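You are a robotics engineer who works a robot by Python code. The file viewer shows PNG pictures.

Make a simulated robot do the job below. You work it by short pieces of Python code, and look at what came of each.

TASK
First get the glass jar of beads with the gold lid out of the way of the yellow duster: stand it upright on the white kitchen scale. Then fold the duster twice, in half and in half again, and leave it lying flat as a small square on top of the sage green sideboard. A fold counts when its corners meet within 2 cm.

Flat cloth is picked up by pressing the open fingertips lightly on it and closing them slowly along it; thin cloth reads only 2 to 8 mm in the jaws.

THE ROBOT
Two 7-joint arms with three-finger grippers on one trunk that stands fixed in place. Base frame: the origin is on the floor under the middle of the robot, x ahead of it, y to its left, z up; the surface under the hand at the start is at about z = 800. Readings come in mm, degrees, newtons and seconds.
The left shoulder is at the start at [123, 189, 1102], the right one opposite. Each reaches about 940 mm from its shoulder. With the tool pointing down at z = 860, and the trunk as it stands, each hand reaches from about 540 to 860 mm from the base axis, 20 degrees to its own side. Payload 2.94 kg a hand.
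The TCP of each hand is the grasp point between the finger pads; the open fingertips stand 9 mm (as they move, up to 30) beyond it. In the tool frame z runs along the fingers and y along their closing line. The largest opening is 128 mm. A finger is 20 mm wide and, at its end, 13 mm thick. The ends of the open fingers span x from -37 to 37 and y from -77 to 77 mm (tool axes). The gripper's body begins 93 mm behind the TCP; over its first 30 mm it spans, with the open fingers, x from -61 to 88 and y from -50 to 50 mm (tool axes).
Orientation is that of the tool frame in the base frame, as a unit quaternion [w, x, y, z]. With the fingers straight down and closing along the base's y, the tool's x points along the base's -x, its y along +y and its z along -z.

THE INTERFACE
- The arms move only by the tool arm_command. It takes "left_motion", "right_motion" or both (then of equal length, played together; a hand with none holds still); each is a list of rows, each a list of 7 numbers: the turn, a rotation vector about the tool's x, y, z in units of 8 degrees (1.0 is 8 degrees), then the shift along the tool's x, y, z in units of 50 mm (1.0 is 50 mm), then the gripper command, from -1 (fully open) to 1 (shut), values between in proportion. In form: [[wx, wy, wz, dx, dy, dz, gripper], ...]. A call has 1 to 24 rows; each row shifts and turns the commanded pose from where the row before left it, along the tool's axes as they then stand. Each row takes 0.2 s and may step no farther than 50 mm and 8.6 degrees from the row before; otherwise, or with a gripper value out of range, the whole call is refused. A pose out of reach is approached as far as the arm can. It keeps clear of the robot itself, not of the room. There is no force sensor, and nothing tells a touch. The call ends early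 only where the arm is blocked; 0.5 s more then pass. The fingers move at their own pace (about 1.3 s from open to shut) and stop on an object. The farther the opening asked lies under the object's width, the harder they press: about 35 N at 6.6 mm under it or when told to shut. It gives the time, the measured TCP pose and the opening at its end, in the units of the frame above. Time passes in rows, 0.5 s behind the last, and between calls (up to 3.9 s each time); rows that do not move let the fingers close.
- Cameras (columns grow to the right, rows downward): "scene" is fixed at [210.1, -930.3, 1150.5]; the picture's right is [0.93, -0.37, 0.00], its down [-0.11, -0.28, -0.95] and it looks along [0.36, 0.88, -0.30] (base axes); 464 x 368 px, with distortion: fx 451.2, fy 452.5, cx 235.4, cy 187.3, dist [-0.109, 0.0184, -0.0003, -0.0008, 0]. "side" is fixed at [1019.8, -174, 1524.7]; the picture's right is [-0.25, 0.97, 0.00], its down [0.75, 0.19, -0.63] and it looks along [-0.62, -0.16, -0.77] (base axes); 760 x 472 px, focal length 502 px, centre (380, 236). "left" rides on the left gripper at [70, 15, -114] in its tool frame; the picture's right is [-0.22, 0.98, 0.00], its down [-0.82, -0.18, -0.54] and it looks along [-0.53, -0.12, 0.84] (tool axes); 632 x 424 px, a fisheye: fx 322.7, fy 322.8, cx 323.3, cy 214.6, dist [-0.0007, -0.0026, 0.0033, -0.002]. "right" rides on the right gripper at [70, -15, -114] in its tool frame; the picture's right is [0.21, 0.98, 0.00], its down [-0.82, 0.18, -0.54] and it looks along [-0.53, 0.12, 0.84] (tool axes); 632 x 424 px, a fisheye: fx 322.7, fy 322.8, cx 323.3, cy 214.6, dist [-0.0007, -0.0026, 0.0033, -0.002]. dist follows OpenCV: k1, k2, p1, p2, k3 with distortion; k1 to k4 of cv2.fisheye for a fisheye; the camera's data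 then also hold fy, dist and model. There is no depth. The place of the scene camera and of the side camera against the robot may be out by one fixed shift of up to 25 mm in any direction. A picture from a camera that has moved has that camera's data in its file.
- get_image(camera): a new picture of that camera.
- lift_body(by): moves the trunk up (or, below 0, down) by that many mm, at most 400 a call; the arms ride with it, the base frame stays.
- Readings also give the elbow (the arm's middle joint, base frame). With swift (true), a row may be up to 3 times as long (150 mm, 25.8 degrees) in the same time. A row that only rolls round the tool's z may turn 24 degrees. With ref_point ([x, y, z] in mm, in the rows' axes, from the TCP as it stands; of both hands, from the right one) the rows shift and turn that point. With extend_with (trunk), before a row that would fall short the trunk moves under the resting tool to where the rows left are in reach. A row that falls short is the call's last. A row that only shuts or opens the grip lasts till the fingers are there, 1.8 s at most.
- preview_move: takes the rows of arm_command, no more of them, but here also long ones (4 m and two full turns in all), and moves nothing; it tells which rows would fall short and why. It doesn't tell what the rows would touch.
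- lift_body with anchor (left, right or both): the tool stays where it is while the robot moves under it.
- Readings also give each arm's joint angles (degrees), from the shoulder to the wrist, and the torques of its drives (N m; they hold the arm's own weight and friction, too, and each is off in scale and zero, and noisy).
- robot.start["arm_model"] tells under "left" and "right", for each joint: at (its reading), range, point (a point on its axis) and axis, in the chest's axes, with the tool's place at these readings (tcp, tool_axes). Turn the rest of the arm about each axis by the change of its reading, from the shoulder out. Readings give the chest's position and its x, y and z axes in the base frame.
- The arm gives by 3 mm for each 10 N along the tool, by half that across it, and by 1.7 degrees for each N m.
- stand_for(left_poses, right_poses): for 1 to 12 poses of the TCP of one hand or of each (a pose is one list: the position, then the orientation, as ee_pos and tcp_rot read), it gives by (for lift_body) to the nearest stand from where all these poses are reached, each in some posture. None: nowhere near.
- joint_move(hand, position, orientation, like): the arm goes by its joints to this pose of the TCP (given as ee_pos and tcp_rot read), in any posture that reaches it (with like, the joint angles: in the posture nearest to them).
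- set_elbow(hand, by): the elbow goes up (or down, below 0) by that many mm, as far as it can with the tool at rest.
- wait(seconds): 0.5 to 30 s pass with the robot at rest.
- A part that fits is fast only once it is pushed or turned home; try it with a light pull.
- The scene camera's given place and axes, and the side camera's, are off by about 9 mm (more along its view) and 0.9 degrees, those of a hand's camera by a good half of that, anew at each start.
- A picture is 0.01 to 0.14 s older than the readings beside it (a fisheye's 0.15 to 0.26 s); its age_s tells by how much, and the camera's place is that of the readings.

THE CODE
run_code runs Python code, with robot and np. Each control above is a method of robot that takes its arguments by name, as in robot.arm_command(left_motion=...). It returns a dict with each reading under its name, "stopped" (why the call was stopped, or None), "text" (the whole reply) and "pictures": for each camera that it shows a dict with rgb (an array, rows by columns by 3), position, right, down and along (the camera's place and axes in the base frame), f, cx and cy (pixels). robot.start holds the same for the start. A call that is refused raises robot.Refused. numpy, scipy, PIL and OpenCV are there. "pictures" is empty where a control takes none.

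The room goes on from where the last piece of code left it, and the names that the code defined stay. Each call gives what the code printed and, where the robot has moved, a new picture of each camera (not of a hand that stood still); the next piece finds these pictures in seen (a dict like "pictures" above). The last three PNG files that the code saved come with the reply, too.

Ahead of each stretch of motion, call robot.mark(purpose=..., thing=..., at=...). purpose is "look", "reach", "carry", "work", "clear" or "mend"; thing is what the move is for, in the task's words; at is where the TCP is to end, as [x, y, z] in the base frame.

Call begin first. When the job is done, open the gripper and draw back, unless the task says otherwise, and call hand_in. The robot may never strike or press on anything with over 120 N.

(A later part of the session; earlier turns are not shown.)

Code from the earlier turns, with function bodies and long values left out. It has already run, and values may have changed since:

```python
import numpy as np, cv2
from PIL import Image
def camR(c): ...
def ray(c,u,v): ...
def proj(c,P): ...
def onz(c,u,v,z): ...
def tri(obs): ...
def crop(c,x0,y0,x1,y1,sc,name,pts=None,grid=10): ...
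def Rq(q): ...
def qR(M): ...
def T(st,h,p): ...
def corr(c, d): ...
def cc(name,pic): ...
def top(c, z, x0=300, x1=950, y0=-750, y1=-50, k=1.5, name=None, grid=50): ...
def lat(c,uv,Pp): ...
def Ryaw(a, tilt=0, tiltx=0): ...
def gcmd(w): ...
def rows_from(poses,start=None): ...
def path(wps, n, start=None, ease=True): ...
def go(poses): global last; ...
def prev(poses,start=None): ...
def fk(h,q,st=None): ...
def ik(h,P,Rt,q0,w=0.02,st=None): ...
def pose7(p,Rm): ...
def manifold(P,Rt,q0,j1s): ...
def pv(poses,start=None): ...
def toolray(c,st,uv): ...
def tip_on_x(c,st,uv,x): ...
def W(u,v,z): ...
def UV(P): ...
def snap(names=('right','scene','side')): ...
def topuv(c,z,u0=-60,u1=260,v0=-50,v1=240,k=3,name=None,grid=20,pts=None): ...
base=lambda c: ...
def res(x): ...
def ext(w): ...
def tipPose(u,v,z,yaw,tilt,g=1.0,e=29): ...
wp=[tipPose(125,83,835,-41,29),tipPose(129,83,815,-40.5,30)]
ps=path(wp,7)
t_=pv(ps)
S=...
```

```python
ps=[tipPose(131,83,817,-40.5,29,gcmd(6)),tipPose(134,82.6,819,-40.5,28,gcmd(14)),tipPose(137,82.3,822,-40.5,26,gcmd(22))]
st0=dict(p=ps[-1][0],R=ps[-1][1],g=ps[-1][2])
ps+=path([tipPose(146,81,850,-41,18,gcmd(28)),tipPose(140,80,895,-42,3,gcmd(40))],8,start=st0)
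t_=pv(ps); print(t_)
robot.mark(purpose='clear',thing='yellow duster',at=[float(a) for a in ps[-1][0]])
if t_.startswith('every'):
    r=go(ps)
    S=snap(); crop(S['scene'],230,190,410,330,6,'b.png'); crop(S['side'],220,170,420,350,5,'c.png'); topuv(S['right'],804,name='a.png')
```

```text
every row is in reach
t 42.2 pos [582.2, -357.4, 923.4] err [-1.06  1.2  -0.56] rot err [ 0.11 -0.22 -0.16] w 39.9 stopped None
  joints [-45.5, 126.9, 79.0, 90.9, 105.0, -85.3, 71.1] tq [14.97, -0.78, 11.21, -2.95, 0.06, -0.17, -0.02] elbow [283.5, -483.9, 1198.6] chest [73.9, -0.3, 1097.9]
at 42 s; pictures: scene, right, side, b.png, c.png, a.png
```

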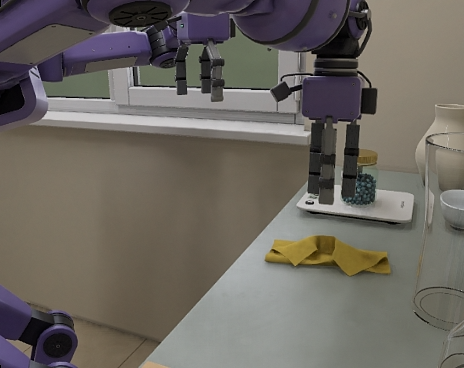

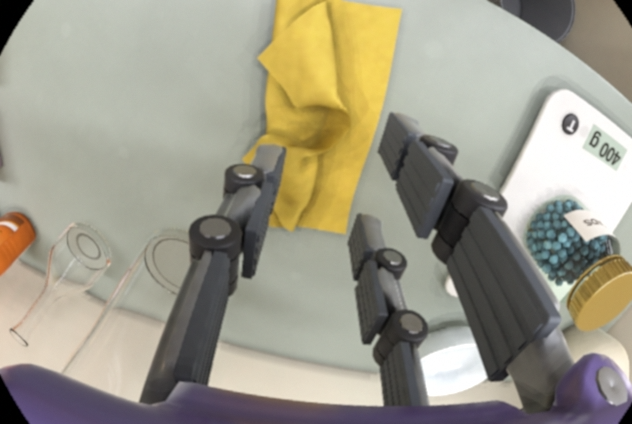

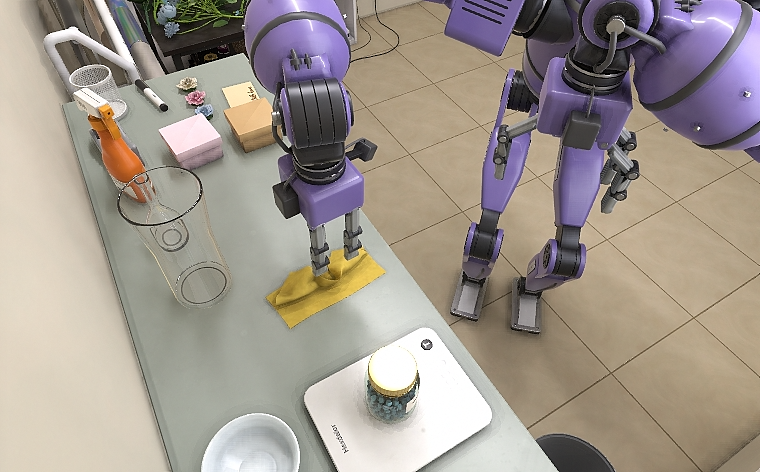

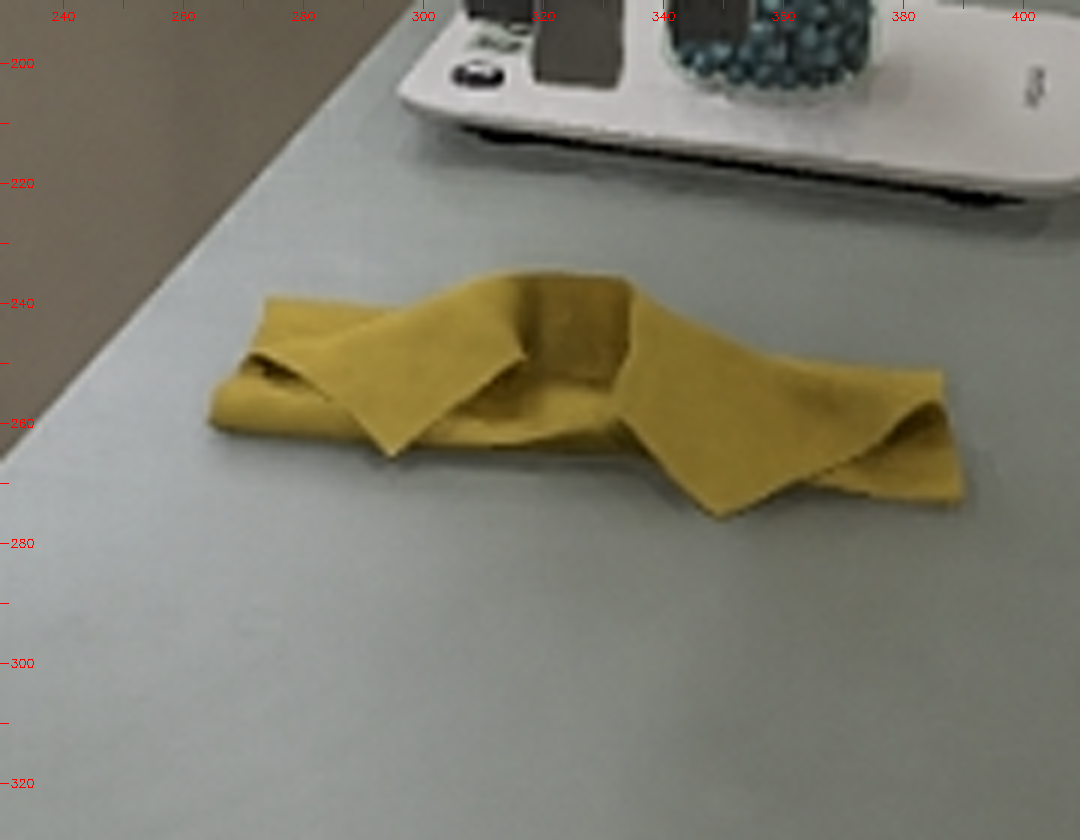

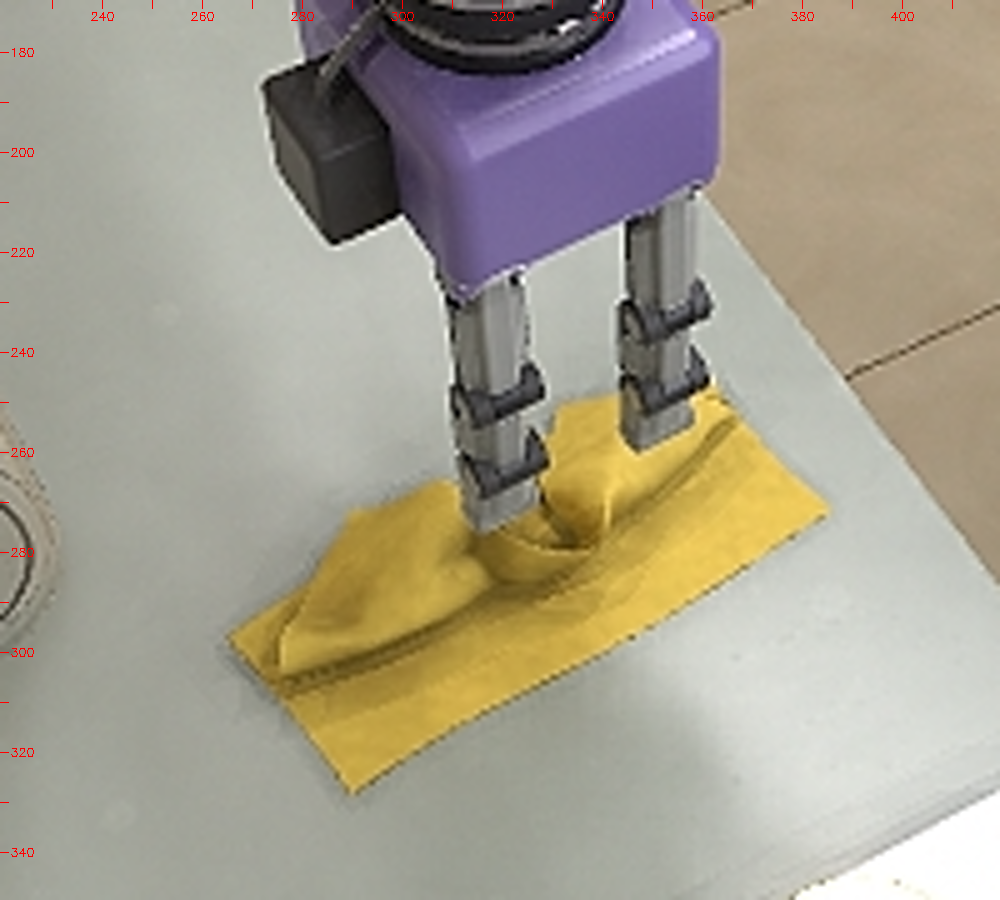

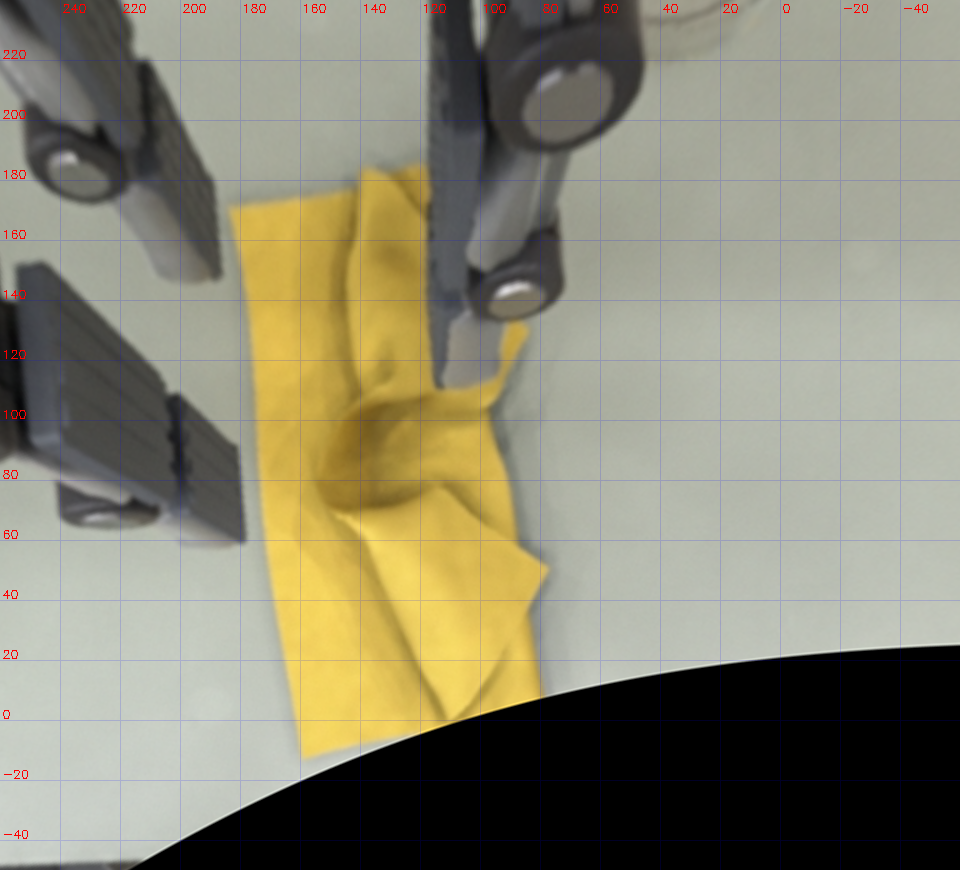

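```python
S=snap(('right','scene','side','left'))
crop(S['right'],230,0,420,245,5,'a.png'); crop(S['left'],70,120,200,270,7,'b.png'); crop(S['side'],260,235,390,335,9,'c.png')
```

```text
at 42 s; pictures: a.png, b.png, c.png
```

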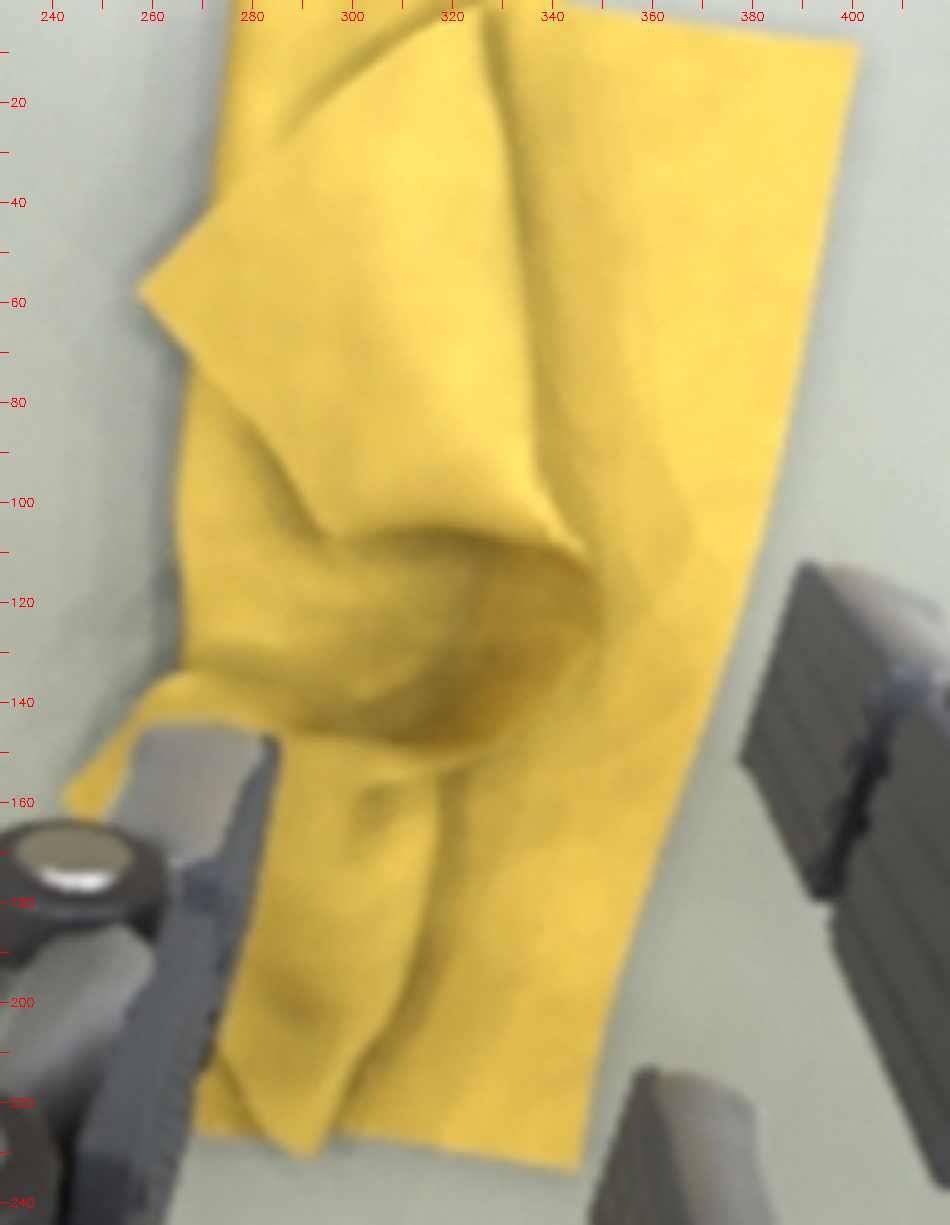

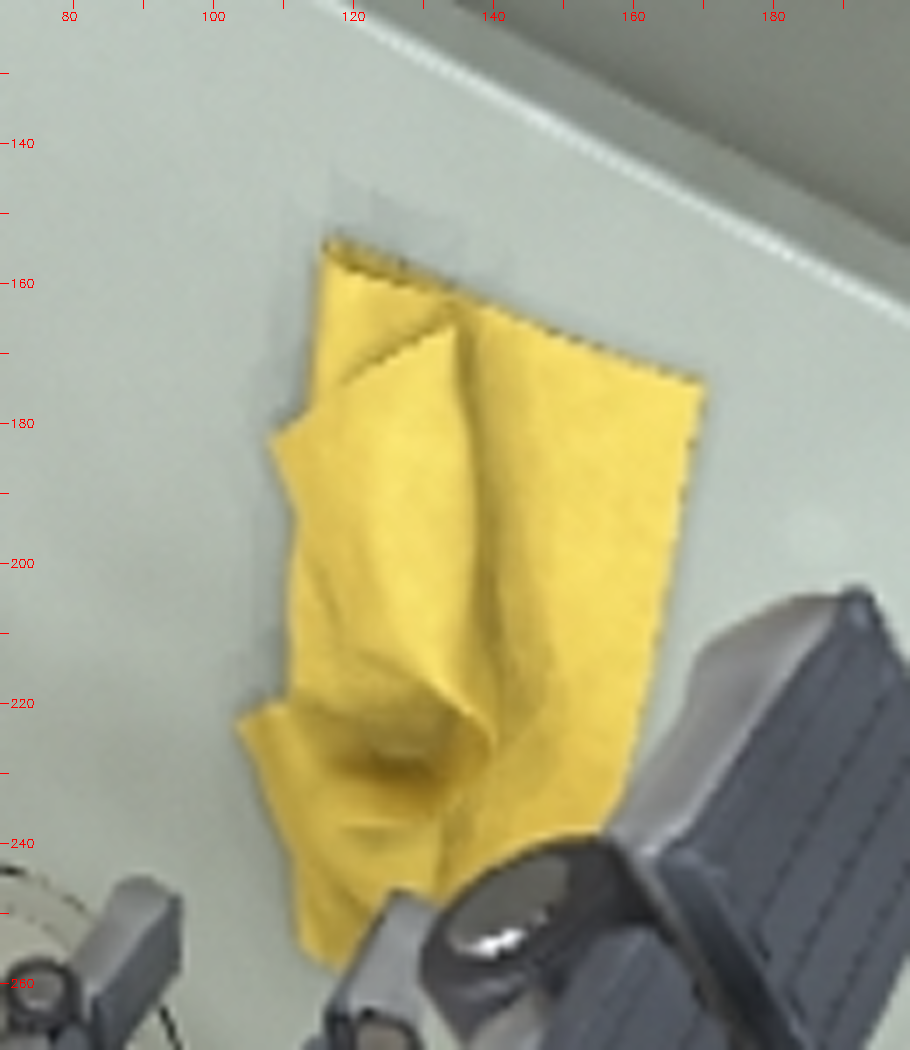

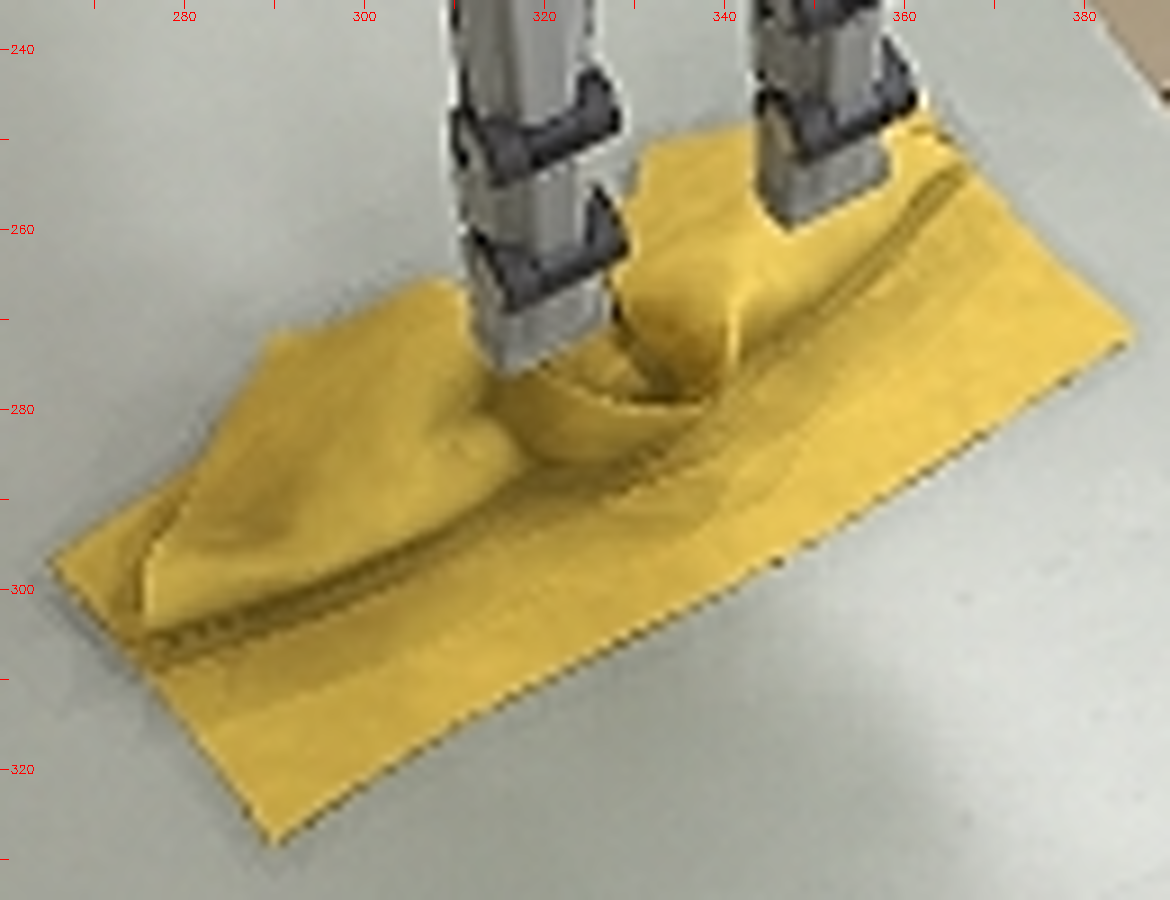

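```python
def tr(**o):
    P,e=tri([(S[c],*p) for c,p in o.items()]); return UV(P),e
print('A',tr(right=(256.5,57.3),scene=(294.5,265.7),side=(331,250.5),left=(107.7,181.7)))
print('D',tr(right=(241.3,159),scene=(349.7,275.8),side=(289.5,271),left=(103,222.3)))
print('K1',tr(right=(295,107),scene=(317.3,249)))
print('K2',tr(right=(266,134),scene=(331.8,258.3),side=(308,265.5),left=(111,219.5)))
print('rim1',tr(right=(346,110),scene=(317,234.5),side=(341,276),left=(136,220.5)))
print('rimM',tr(right=(348,128),scene=(325,235),side=(334,279.7)))
print('rim2',tr(right=(326,149),scene=(334.5,236.3),side=(323,277.5)))
print('apexA',tr(right=(326,1),scene=(271.5,248),left=(134.5,165.5)))
print('apexD',tr(right=(292,231),scene=(385,256),side=(275.7,302)))
print('B',tr(right=(401.7,8),scene=(274,238.8),side=(385.5,272),left=(170.5,174)))
print('C',tr(right=(345.7,233.7),scene=(386.5,251.3),side=(290,328.7)))
print('foldA',tr(scene=(264.3,259.5),left=(115.5,155.5)))
print('foldD',tr(scene=(390,272.5),side=(264.5,297.3),right=(268.3,226)))
crop(S['scene'],255,225,400,285,9,'b.png')
```

```text
A (array([ 76.16,  49.94, 804.82]), [1.1, 0.7, 0.3, 0.5])
D (array([ 82.15, 130.89, 802.41]), [1.2, 0.6, 1.1, 0.3])
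K1 (array([113.92,  73.55, 819.97]), [0.2, 0.2])
K2 (array([ 98.63, 100.22, 816.84]), [1.0, 0.5, 2.6, 1.7])
rim1 (array([145.42,  63.27, 828.19]), [0.4, 1.4, 2.5, 3.2])
rimM (array([150.5 ,  75.68, 828.43]), [1.6, 0.2, 1.6])
rim2 (array([141.4 ,  92.07, 833.15]), [1.0, 0.9, 0.7])
apexA (array([110.67,  -0.85, 808.82]), [1.0, 0.4, 1.2])
apexD (array([137.8 , 173.72, 816.45]), [1.0, 1.1, 0.7])
B (array([159.33, -13.78, 802.07]), [0.3, 0.8, 0.9, 0.5])
C (array([184.33, 170.84, 802.49]), [0.7, 0.6, 0.2])
foldA (array([ 76.84,   1.37, 805.71]), [1.2, 1.2])
foldD (array([115.06, 185.46, 803.61]), [2.1, 2.8, 3.3])
at 42 s; pictures: b.png
```

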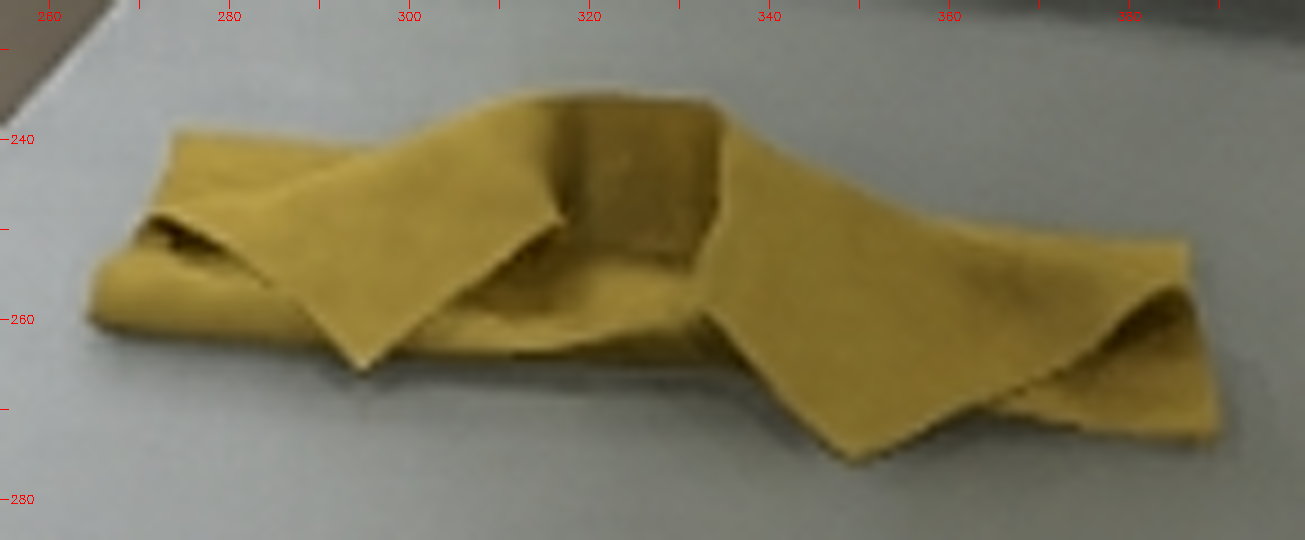

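```python
import shutil,importlib.util,os,scipy
print([(t,shutil.which(t)) for t in ['gcc','cc','g++','clang']])
print([(m,importlib.util.find_spec(m) is not None) for m in ['numba','matplotlib']], os.cpu_count(), np.__version__, scipy.__version__)
```

```text
[('gcc', None), ('cc', None), ('g++', None), ('clang', None)]
[('numba', False), ('matplotlib', False)] 2 2.3.5 1.16.1
at 42 s; pictures: none, as the robot has not moved
```

```python
src=r'''
import numpy as np, cv2
from scipy.spatial import cKDTree
import scipy.sparse as sp
def cross(a,b): return np.stack([a[:,1]*b[:,2]-a[:,2]*b[:,1],a[:,2]*b[:,0]-a[:,0]*b[:,2],a[:,0]*b[:,1]-a[:,1]*b[:,0]],1)
def dot(a,b): return np.einsum('ij,ij->i',a,b)
class Cloth:
    def __init__(s,n=13,L=187.,c=8.,diag=0,mu_t=.7,mu_c=.6,mu_f=1.2,th=2.0,dt=1e-3):
        s.n=n; s.mu_t,s.mu_c,s.mu_f,s.th,s.dt=mu_t,mu_c,mu_f,th,dt
        I,J=np.meshgrid(np.arange(n),np.arange(n),indexing='ij'); h=L/(n-1); s.h=h
        s.X0=np.stack([I.ravel()*h,J.ravel()*h,0*I.ravel()+th/2],1).astype(float); s.x=s.X0.copy(); s.v=0*s.x
        T=[]
        for i in range(n-1):
            for j in range(n-1):
                a,b,c_,d=i*n+j,(i+1)*n+j,(i+1)*n+j+1,i*n+j+1
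                k=diag if diag<2 else (i+j)%2
                T+=[(a,b,c_),(a,c_,d)] if k==0 else [(a,b,d),(b,c_,d)]
        s.T=np.array(T); E={}
        for t in T:
            for k in range(3): E.setdefault(tuple(sorted((t[k],t[(k+1)%3]))),[]).append(t[(k+2)%3])
        s.E=np.array(list(E)); s.l0=np.linalg.norm(s.X0[s.E[:,0]]-s.X0[s.E[:,1]],axis=1); N=n*n; s.N=N
        m=len(s.E); s.D=sp.csr_matrix((np.r_[np.ones(m),-np.ones(m)],(np.r_[:m,:m],np.r_[s.E[:,0],s.E[:,1]])),shape=(m,N)); s.Dt=s.D.T.tocsr()
        Q=np.zeros((N,N)); cot=lambda a,b: a@b/np.linalg.norm(np.cross(a,b))
        for (a,b),o in E.items():
            if len(o)<2: continue
            x0,x1,x2,x3=s.X0[[a,b,o[0],o[1]]]; e0,e1,e2,e3,e4=x1-x0,x2-x0,x3-x0,x2-x1,x3-x1
            K=np.array([cot(-e0,e3)+cot(-e0,e4),cot(e0,e1)+cot(e0,e2),-cot(e0,e1)-cot(-e0,e3),-cot(e0,e2)-cot(-e0,e4)])
            ix=[a,b,o[0],o[1]]; Q[np.ix_(ix,ix)]+=np.outer(K,K)/(h*h)
        s.Q=sp.csr_matrix(Q*9810*c**3/(h*h))
        def samp(fr):
            idx=[np.c_[np.arange(N),np.arange(N)]]; w=[np.c_[np.ones(N),np.zeros(N)]]
            for f in fr: idx.append(s.E); w.append(np.tile([f,1-f],(m,1)))
            return np.concatenate(idx),np.concatenate(w)
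        s.pi,s.pw=samp([.5]); s.fi,s.fw=samp([.25,.5,.75])
        s.P0=s.pts(s.X0,s.pi,s.pw); s.C0=s.X0[s.T].mean(1); s.k=0; s.side=np.zeros((len(s.pi),len(T)),np.int8); s.damp=4.
    def pts(s,x,i,w): return x[i[:,0]]*w[:,:1]+x[i[:,1]]*w[:,1:]
    def broad(s):
        P=s.pts(s.x,s.pi,s.pw); C=s.x[s.T].mean(1)
        M=cKDTree(P).sparse_distance_matrix(cKDTree(C),s.h*.75+4,output_type='ndarray'); a,b=M['i'],M['j']
        k=np.linalg.norm(s.P0[a]-s.C0[b],axis=1)>s.h*1.15; a,b=a[k],b[k]
        t=s.x[s.T]; n=cross(t[:,1]-t[:,0],t[:,2]-t[:,0]); n/=np.linalg.norm(n,axis=1)[:,None]
        d=dot(P[a]-C[b],n[b]); k=abs(d)<s.th+3; a,b=a[k],b[k]
        old=s.side[a,b].copy(); s.side[:]=0; s.side[a,b]=old; s.a,s.b=a,b
    def acc(s,idx,w,dl):
        o=np.zeros((s.N,3)); cnt=np.bincount(idx.ravel(),abs(w).ravel(),s.N)
        for k in range(3): o[:,k]=np.bincount(idx.ravel(),(w*dl[:,k:k+1]).ravel(),s.N)
        return o/np.maximum(cnt,1)[:,None]
    def step(s,boxes=(),pins=None):
        dt=s.dt; x0=s.x
        if s.k%8==0: s.broad()
        s.k+=1
        e=s.D@x0; l=np.sqrt(dot(e,e)); u=e/l[:,None]; f=(l-s.l0)*.25/dt**2+dot(s.D@s.v,u)*.1/dt
        a=-(s.Dt@(u*f[:,None]))-s.Q@(x0+.004*s.v)-s.damp*s.v; a[:,2]-=9810
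        x=x0+dt*(s.v+dt*a)
        if pins is not None: x[pins[0]]+=(pins[1]-x[pins[0]])*pins[2]
        def fric(n,pen,rel,mu):
            t=rel-n*dot(rel,n)[:,None]; tl=np.sqrt(dot(t,t))+1e-12
            return n*pen[:,None]-t*np.minimum(1,mu*pen/tl)[:,None]
        for (c,R,hs,c0,R0) in boxes:
            if (np.abs((x-c)@R)<hs+20).all(1).any():
                P=s.pts(x,s.fi,s.fw); q=(P-c)@R; r=1.5; dq=np.abs(q)-(hs-r); k=np.where((dq<r+s.th/2).all(1))[0]
                if len(k):
                    q,dq=q[k],dq[k]; o=np.maximum(dq,0); ol=np.sqrt(dot(o,o)); ins=ol<1e-9
                    if ins.any(): o[ins]=np.eye(3)[dq[ins].argmax(1)]
                    n=(o*np.sign(q)/np.sqrt(dot(o,o))[:,None])@R.T; pen=r+s.th/2-np.where(ins,dq.max(1),ol); g=pen>0
                    if g.any():
                        k,q,n,pen=k[g],q[g],n[g],np.minimum(pen[g],1.0)
                        rel=P[k]-s.pts(x0,s.fi[k],s.fw[k])-((q@R.T+c)-(q@R0.T+c0))
                        w=s.fw[k]; x=x+s.acc(s.fi[k],w,fric(n,pen,rel,s.mu_f)/(w*w).sum(1)[:,None]*.8)
        if len(s.a):
            t=x[s.T]; e1=t[:,1]-t[:,0]; e2=t[:,2]-t[:,0]; n=cross(e1,e2); A=np.sqrt(dot(n,n))[:,None]; n/=A
            g1=cross(e2,n)/A; g2=cross(n,e1)/A
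            a_,b_=s.a,s.b; r=s.pts(x,s.pi,s.pw)[a_]-t[b_,0]; d=dot(r,n[b_]); b1=dot(r,g1[b_]); b2=dot(r,g2[b_]); b0=1-b1-b2
            mb=np.minimum(np.minimum(b0,b1),b2); ins=mb>-.04
            sd=s.side[a_,b_]; sd=np.where(ins&(sd!=0),sd,np.sign(d)).astype(np.int8); s.side[a_,b_]=sd
            pen=s.th-d*sd; k=np.where(ins&(pen>0)&(pen<2.5*s.th))[0]
            if len(k):
                idx=np.c_[s.pi[a_[k]],s.T[b_[k]]]; w=np.c_[s.pw[a_[k]],-b0[k],-b1[k],-b2[k]]
                rel=((x-x0)[idx]*w[:,:,None]).sum(1)
                x=x+s.acc(idx,w,fric(n[b_[k]]*sd[k,None],np.minimum(pen[k],.3)*.6,rel,s.mu_c)/(w*w).sum(1)[:,None])
        pen=s.th/2-x[:,2]; k=np.where(pen>0)[0]
        if len(k): x[k]+=fric(np.tile([0,0,1.],(len(k),1)),pen[k],x[k]-x0[k],s.mu_t)
        s.v=(x-x0)/dt; s.x=x
    def corners(s): n=s.n; return s.x[[0,(n-1)*n,n*n-1,n-1]]
    def draw(s,boxes=(),view='top',k=1.5):
        im=np.full((int(260*k),int(220*k),3),200,np.uint8)
        if view=='top': M=np.array([[-1,0,0],[0,-1,0],[0,0,1.]]); off=np.array([250,220,0])
        else:
            im=np.full((int(110*k),int(220*k),3),200,np.uint8)
            M=np.array([[0,1,0],[-.5,0,-.87],[-.87,0,.5]]); off=np.array([25,135,0])
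        polys=[]
        for t in s.T:
            p=s.x[t]; n=np.cross(p[1]-p[0],p[2]-p[0]); n/=np.linalg.norm(n); f=(M@n)[2]
            col=np.array([240,200,40] if f>0 else [230,130,40])*(.45+.55*abs(n@[.3,.3,.9]))
            m=(p+np.roll(p,-1,0))/2
            for q in [(p[0],m[0],m[2]),(p[1],m[1],m[0]),(p[2],m[2],m[1]),m]: polys.append((np.array(q)@M.T+off,col))
        polys.sort(key=lambda a:a[0][:,2].mean())
        for q,col in polys: cv2.fillPoly(im,[np.int32(q[:,:2]*k)],tuple(map(int,col)))
        for (c,R,hs,*_) in boxes:
            q=(np.array([[a,b,1] for a,b in [(-1,-1),(1,-1),(1,1),(-1,1)]])*hs)@R.T+c; q=q@M.T+off
            cv2.polylines(im,[np.int32(q[:,:2]*k)],True,(0,0,255),1)
        for p,nm in zip(s.corners(),'ABCD'):
            q=M@p+off; cv2.putText(im,nm,(int(q[0]*k),int(q[1]*k)),0,.4,(200,0,0),1)
        return im
    def both(s,boxes=()): return np.vstack([s.draw(boxes),s.draw(boxes,'back')])
'''
open('clothmodel.py','w').write(src); exec(src)
import copy,time
def resample(P,n):
    P=np.array(P,float); t=np.r_[0,np.cumsum(np.linalg.norm(np.diff(P,axis=0),axis=1))]; print('len',t[-1]); q=np.linspace(0,t[-1],n)
    return np.stack([np.interp(q,t,P[:,k]) for k in range(3)],1)
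EDGE=resample([(76,50,4),(95,62,12),(114,73.5,19),(131,67,26),(146,64,28),(150.5,78,29),(141,93,32),(120,100,25),(98.6,100,16),(82,131,2)],13)
BC=resample([(159.3,-13.8,1),(174,70,1),(184.3,170.8,1)],13)
def make(c,diag,**kw):
    cl=Cloth(c=c,diag=diag,**kw); n=13
    a=np.radians(8.5); Rz=np.array([[np.cos(a),np.sin(a),0],[-np.sin(a),np.cos(a),0],[0,0,1]])
    cl.x=(cl.X0-[187,93.5,0])@Rz.T+[172,78.5,0]; st=cl.x[:n].copy(); base=np.arange(8*n,13*n); bx=cl.x[base].copy()
    idx=np.r_[np.arange(n),base]; NS=1400
    for i in range(NS):
        f=min(1,i/1100); f=f*f*(3-2*f); p=st+(EDGE-st)*f; p[:,2]+=np.sin(np.pi*f)*(30+25*np.sin(np.linspace(0,np.pi,n)))
        cl.step(pins=(idx,np.r_[p,bx],.1))
    im=cl.both()
    for i in range(700): cl.step()
    return cl,im
t0=time.time(); ims=[]; M0={}
for c_,dg in [(6,0),(6,1),(10,0),(10,1)]:
    cl,im=make(c_,dg); M0[c_,dg]=cl; ims.append(np.vstack([im,cl.both()])); print(c_,dg,cl.corners().round(0).tolist(),time.time()-t0)
Image.fromarray(np.hstack(ims)).save('a.png')
```

```text
len 199.09463757856352
len 186.4044245600062
6 0 [[121.0, 58.0, 14.0], [157.0, -14.0, 1.0], [186.0, 171.0, 1.0], [75.0, 127.0, 11.0]] 2.2613158226013184
6 1 [[79.0, 50.0, 16.0], [158.0, -14.0, 1.0], [169.0, 171.0, 1.0], [77.0, 129.0, 11.0]] 4.315281867980957
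10 0 [[75.0, 50.0, 8.0], [158.0, -14.0, 1.0], [185.0, 171.0, 1.0], [95.0, 127.0, 11.0]] 6.1184282302856445
10 1 [[87.0, 46.0, 17.0], [157.0, -14.0, 1.0], [186.0, 171.0, 1.0], [74.0, 126.0, 10.0]] 8.11021637916565
at 42 s; pictures: a.png
```

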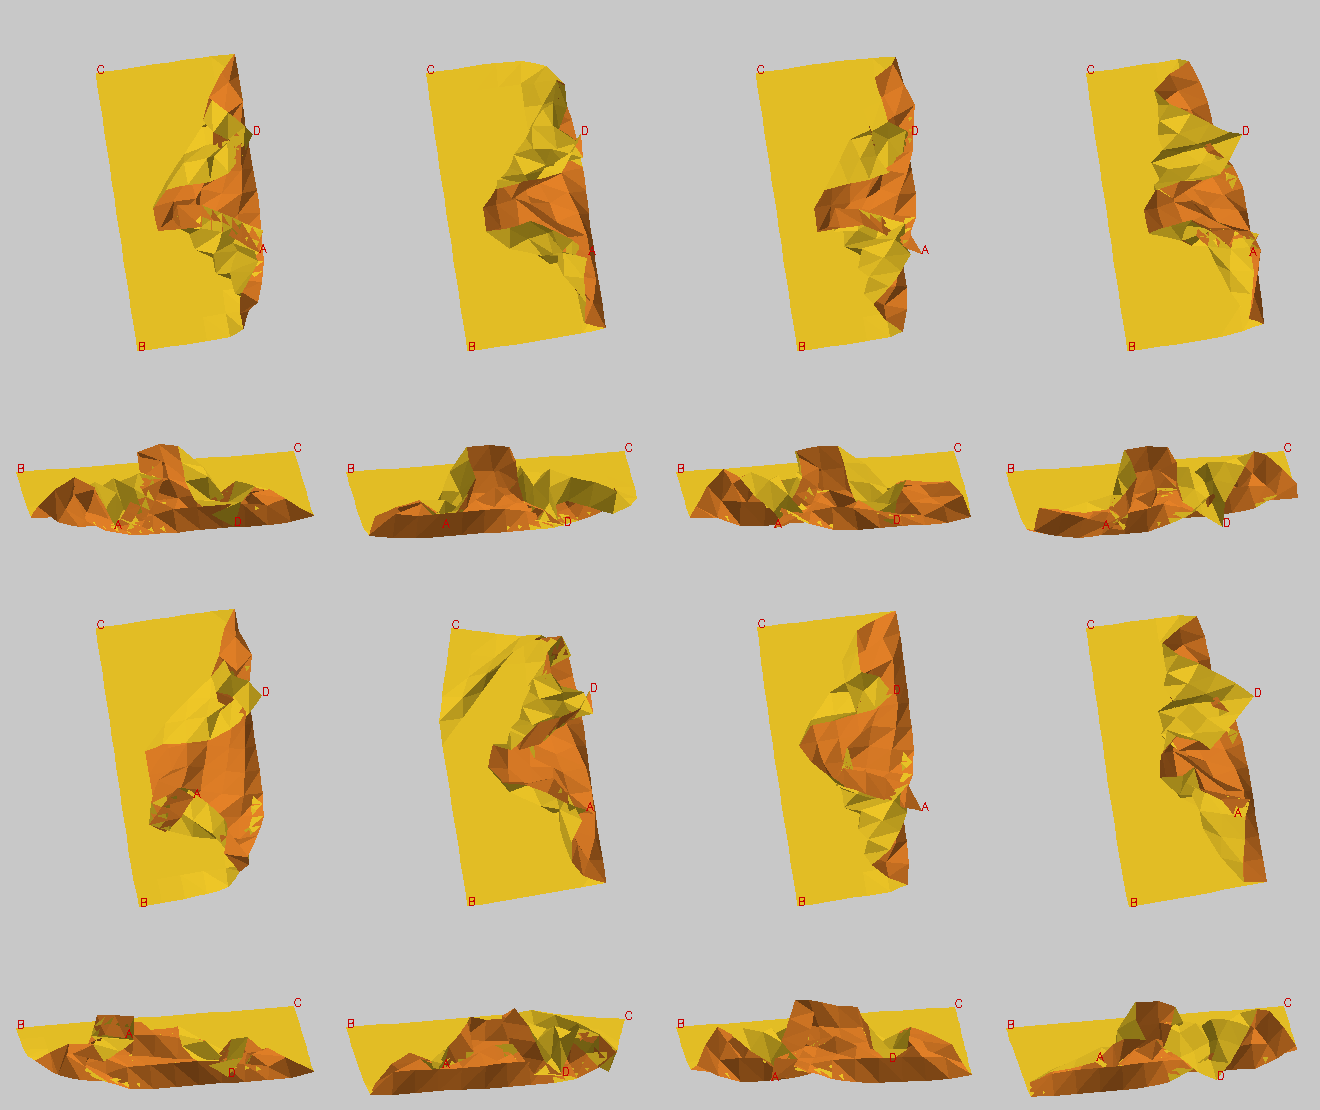

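```python
# model frame: (u,v,height); hand: tip point, yaw (tool y direction angle from +u toward +v), tilt (+ = tips point to -y side), tiltx, opening
def hand_boxes(u,v,z,yaw,tilt,tx,w):
    a=np.radians(yaw); y=np.array([np.cos(a),np.sin(a),0]); zz=np.array([0,0,-1.]); xv=np.array([np.sin(a),-np.cos(a),0])
    t=np.radians(tilt); y,zz=y*np.cos(t)+zz*np.sin(t), zz*np.cos(t)-y*np.sin(t)
    t=np.radians(tx); xv,zz=xv*np.cos(t)+zz*np.sin(t), zz*np.cos(t)-xv*np.sin(t)
    Rm=np.array([xv,y,zz]).T; p=np.array([u,v,z],float); hs=np.array([10,6.5,30.])
    return [(p+Rm@[x_,s_*(w/2+6.5),-30],Rm,hs) for x_,s_ in [(0,-1),(27,1),(-27,1)]]
def play(cl,keys,shots=True,hold=None):
    # keys: (duration,u,v,z,yaw,tilt,tx,w)
    ims=[]; prevb=hand_boxes(*keys[0][1:])
    for k0,k1 in zip(keys[:-1],keys[1:]):
        n=int(k1[0]/cl.dt)
        for i in range(1,n+1):
            q=np.array(k0[1:])+(np.array(k1[1:])-np.array(k0[1:]))*i/n; b=hand_boxes(*q)
            cl.step([(*x_,p_[0],p_[1]) for x_,p_ in zip(b,prevb)]); prevb=b
        if shots: ims.append(cl.both(b))
    return ims
def sheet(rows,name,scale=1.0):
    w=max(len(r) for r in rows); z=np.zeros_like(rows[0][0])
    im=np.vstack([np.hstack(r+[z]*(w-len(r))) for r in rows]); Image.fromarray(cv2.resize(im,None,fx=scale,fy=scale,interpolation=cv2.INTER_AREA)).save(name)
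K=[(0,29,94,5,0,0,0,44),(.1,29,94,1.7,0,0,0,44),(.5,41,94,1.7,0,0,0,20),(.5,49,94,1.9,0,0,0,0),(.6,65,94,45,0,0,0,0),(.4,92,92,61,0,10,0,0),(.4,124,92,51,0,25,0,0),(.5,139,92,15,0,30,0,0),(.3,147,92,22,0,26,0,22),(.4,156,92,60,0,18,0,28)]
rows=[]; t0=time.time()
for c_,dg in [(8,0),(12,0),(12,1)]:
    cl=Cloth(c=c_,diag=dg); cl.x+=np.array([0,0,0]); cl.x[:,2]+=.05*np.sin(cl.x[:,0]/15); ims=play(cl,K); M0[c_,dg]=cl
    rows.append([ims[i] for i in [1,2,3,5,6,8]]); print(time.time()-t0)
sheet(rows,'a.png',.8)
```

```text
3.800690174102783
7.421754837036133
10.891370058059692
at 42 s; pictures: a.png
```

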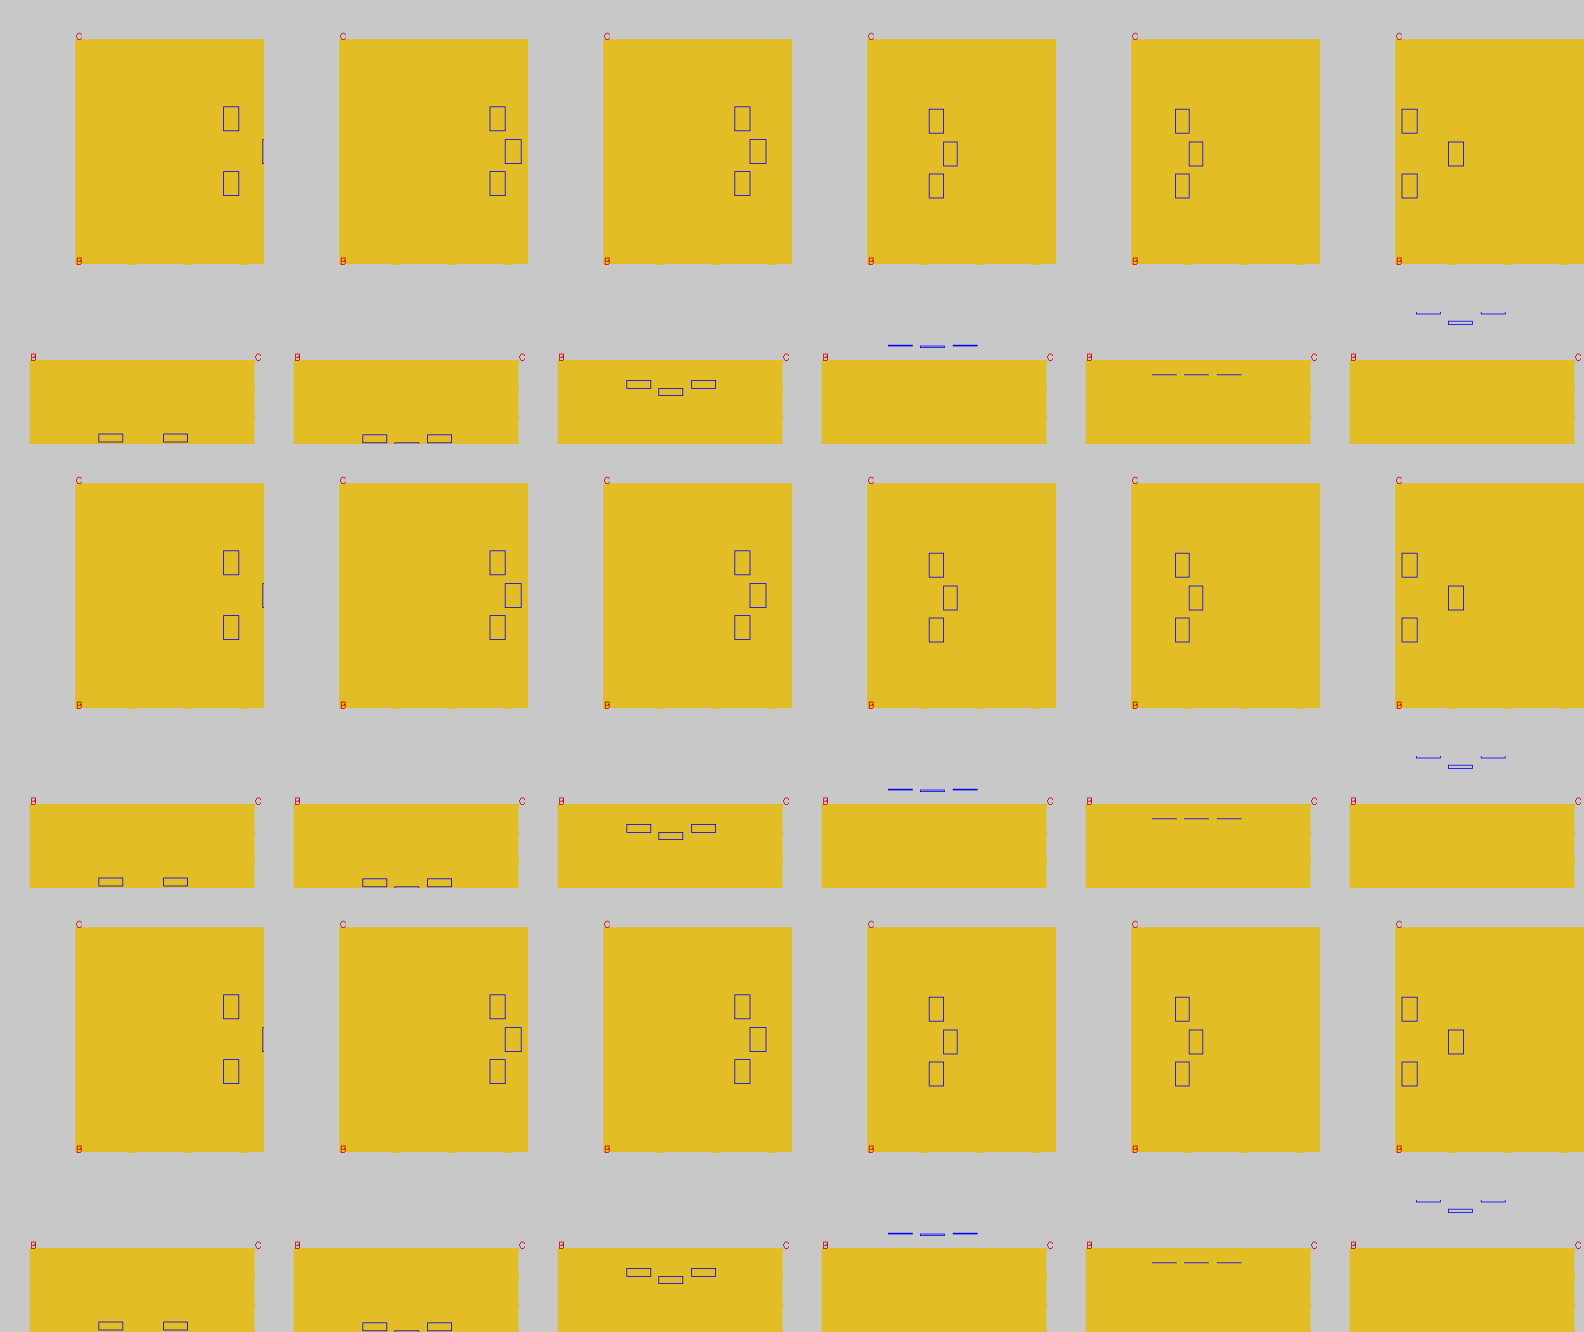

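```python
def replay(c_,dg,**kw):
    cl=Cloth(c=c_,diag=dg,**kw); n=13; ims=[]
    idx=np.array([5,6,7,18,19,20]); st=cl.x[idx].copy()
    loc=np.array([[13,-8,-24],[0,1,-24],[-13,-8,-24],[14,-4,-9],[0,2,-9],[-14,-4,-9.]])
    def gp(q):
        b=hand_boxes(*q); Rm=b[0][1]; return np.array(q[:3])+loc@Rm.T
    base=np.arange(10*n,13*n)
    KK=[(0,40,94,3,0,0,0,0),(.6,70,94,50,0,0,0,0),(.4,100,94,66,0,10,0,0),(.4,132,94,55,0,25,0,0),(.5,150,94,12,0,30,0,0)]
    e=gp(KK[0][1:]); bx=cl.x[base].copy()
    for i in range(500):
        f=(i+1)/500; cl.step(pins=(idx,st+(e-st)*f,.3))
    ims.append(cl.both())
    for k0,k1 in zip(KK[:-1],KK[1:]):
        m=int(k1[0]*1000)
        for i in range(1,m+1):
            q=np.array(k0[1:])+(np.array(k1[1:])-np.array(k0[1:]))*i/m; cl.step(pins=(idx,gp(q),.3))
        ims.append(cl.both())
    for i in range(600): cl.step()
    ims.append(cl.both()); return cl,ims
rows=[]
for c_,dg in [(7,0),(11,0),(11,1)]:
    cl,ims=replay(c_,dg); M0[c_,dg]=cl; rows.append(ims); print(cl.corners().round(0).tolist())
sheet(rows,'a.png',.8)
```

```text
[[157.0, -2.0, 7.0], [189.0, -1.0, 1.0], [196.0, 186.0, 1.0], [106.0, 110.0, 7.0]]
[[158.0, -0.0, 7.0], [190.0, -1.0, 1.0], [196.0, 186.0, 1.0], [115.0, 111.0, 7.0]]
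[[115.0, 76.0, 7.0], [196.0, 1.0, 1.0], [189.0, 188.0, 1.0], [189.0, 188.0, 3.0]]
at 42 s; pictures: a.png
```

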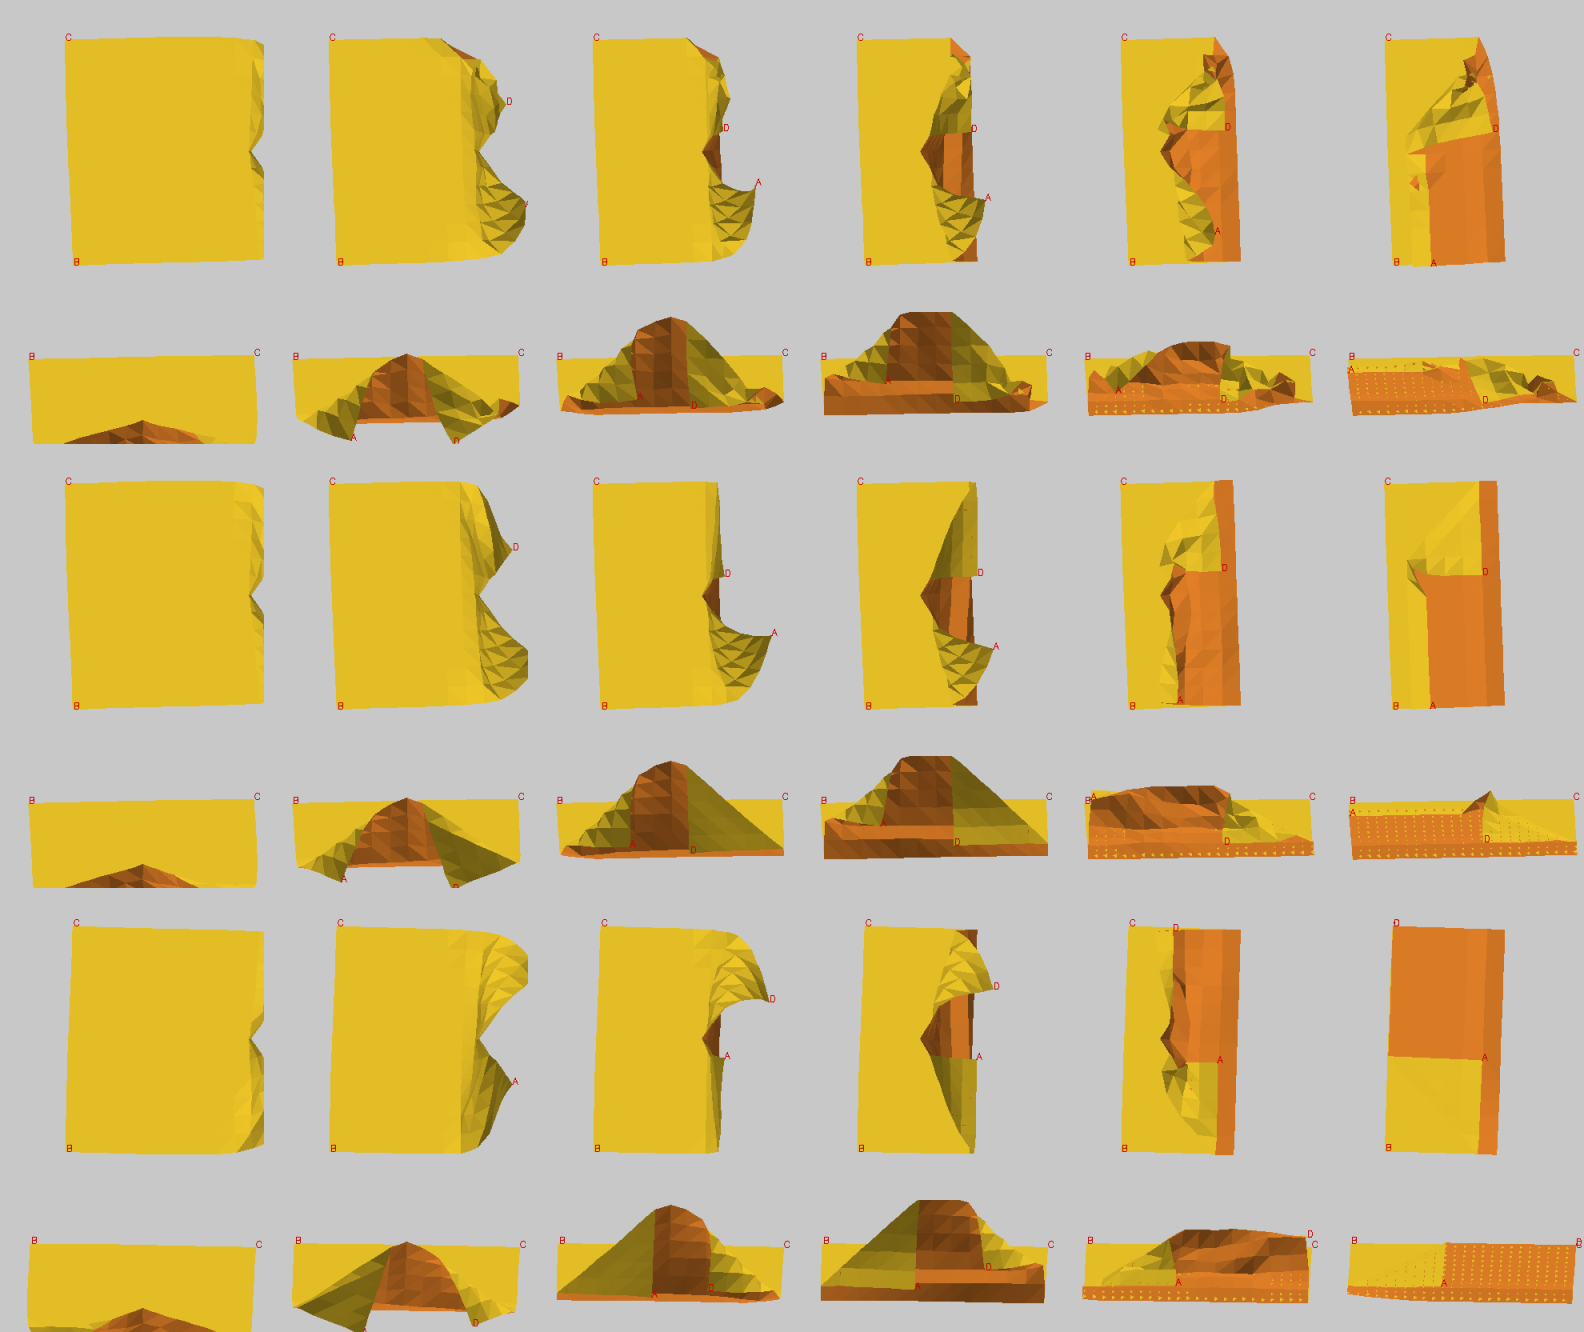

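```python
src=src.replace("f=(l-s.l0)*.25/dt**2","f=(l-s.l0)*s.ks/dt**2").replace("th=2.0,dt=1e-3):","th=2.0,dt=1e-3,kst=.1,ksh=.003):").replace("N=n*n; s.N=N","N=n*n; s.N=N; s.ks=np.where(s.l0>h*1.2,ksh,kst)").replace("dot(s.D@s.v,u)*.1/dt","dot(s.D@s.v,u)*.3*np.sqrt(s.ks)/dt")
src=src.replace("polys.sort(key=lambda a:a[0][:,2].mean())","polys.sort(key=lambda a:a[0][:,2].mean())")
exec(src)
rows=[]
for c_,dg,ksh in [(9,0,.002),(13,0,.002),(13,0,.008)]:
    cl,ims=replay(c_,dg,ksh=ksh); M0[c_,ksh]=cl; rows.append(ims); print(cl.corners().round(0).tolist())
sheet(rows,'a.png',.8)
```

```text
[[126.0, 12.0, 7.0], [187.0, 0.0, 1.0], [187.0, 187.0, 1.0], [111.0, 145.0, 7.0]]
[[156.0, 5.0, 3.0], [187.0, 0.0, 1.0], [187.0, 187.0, 1.0], [93.0, 123.0, 5.0]]
[[156.0, 2.0, 3.0], [187.0, 0.0, 1.0], [187.0, 187.0, 1.0], [81.0, 110.0, 3.0]]
at 42 s; pictures: a.png
```

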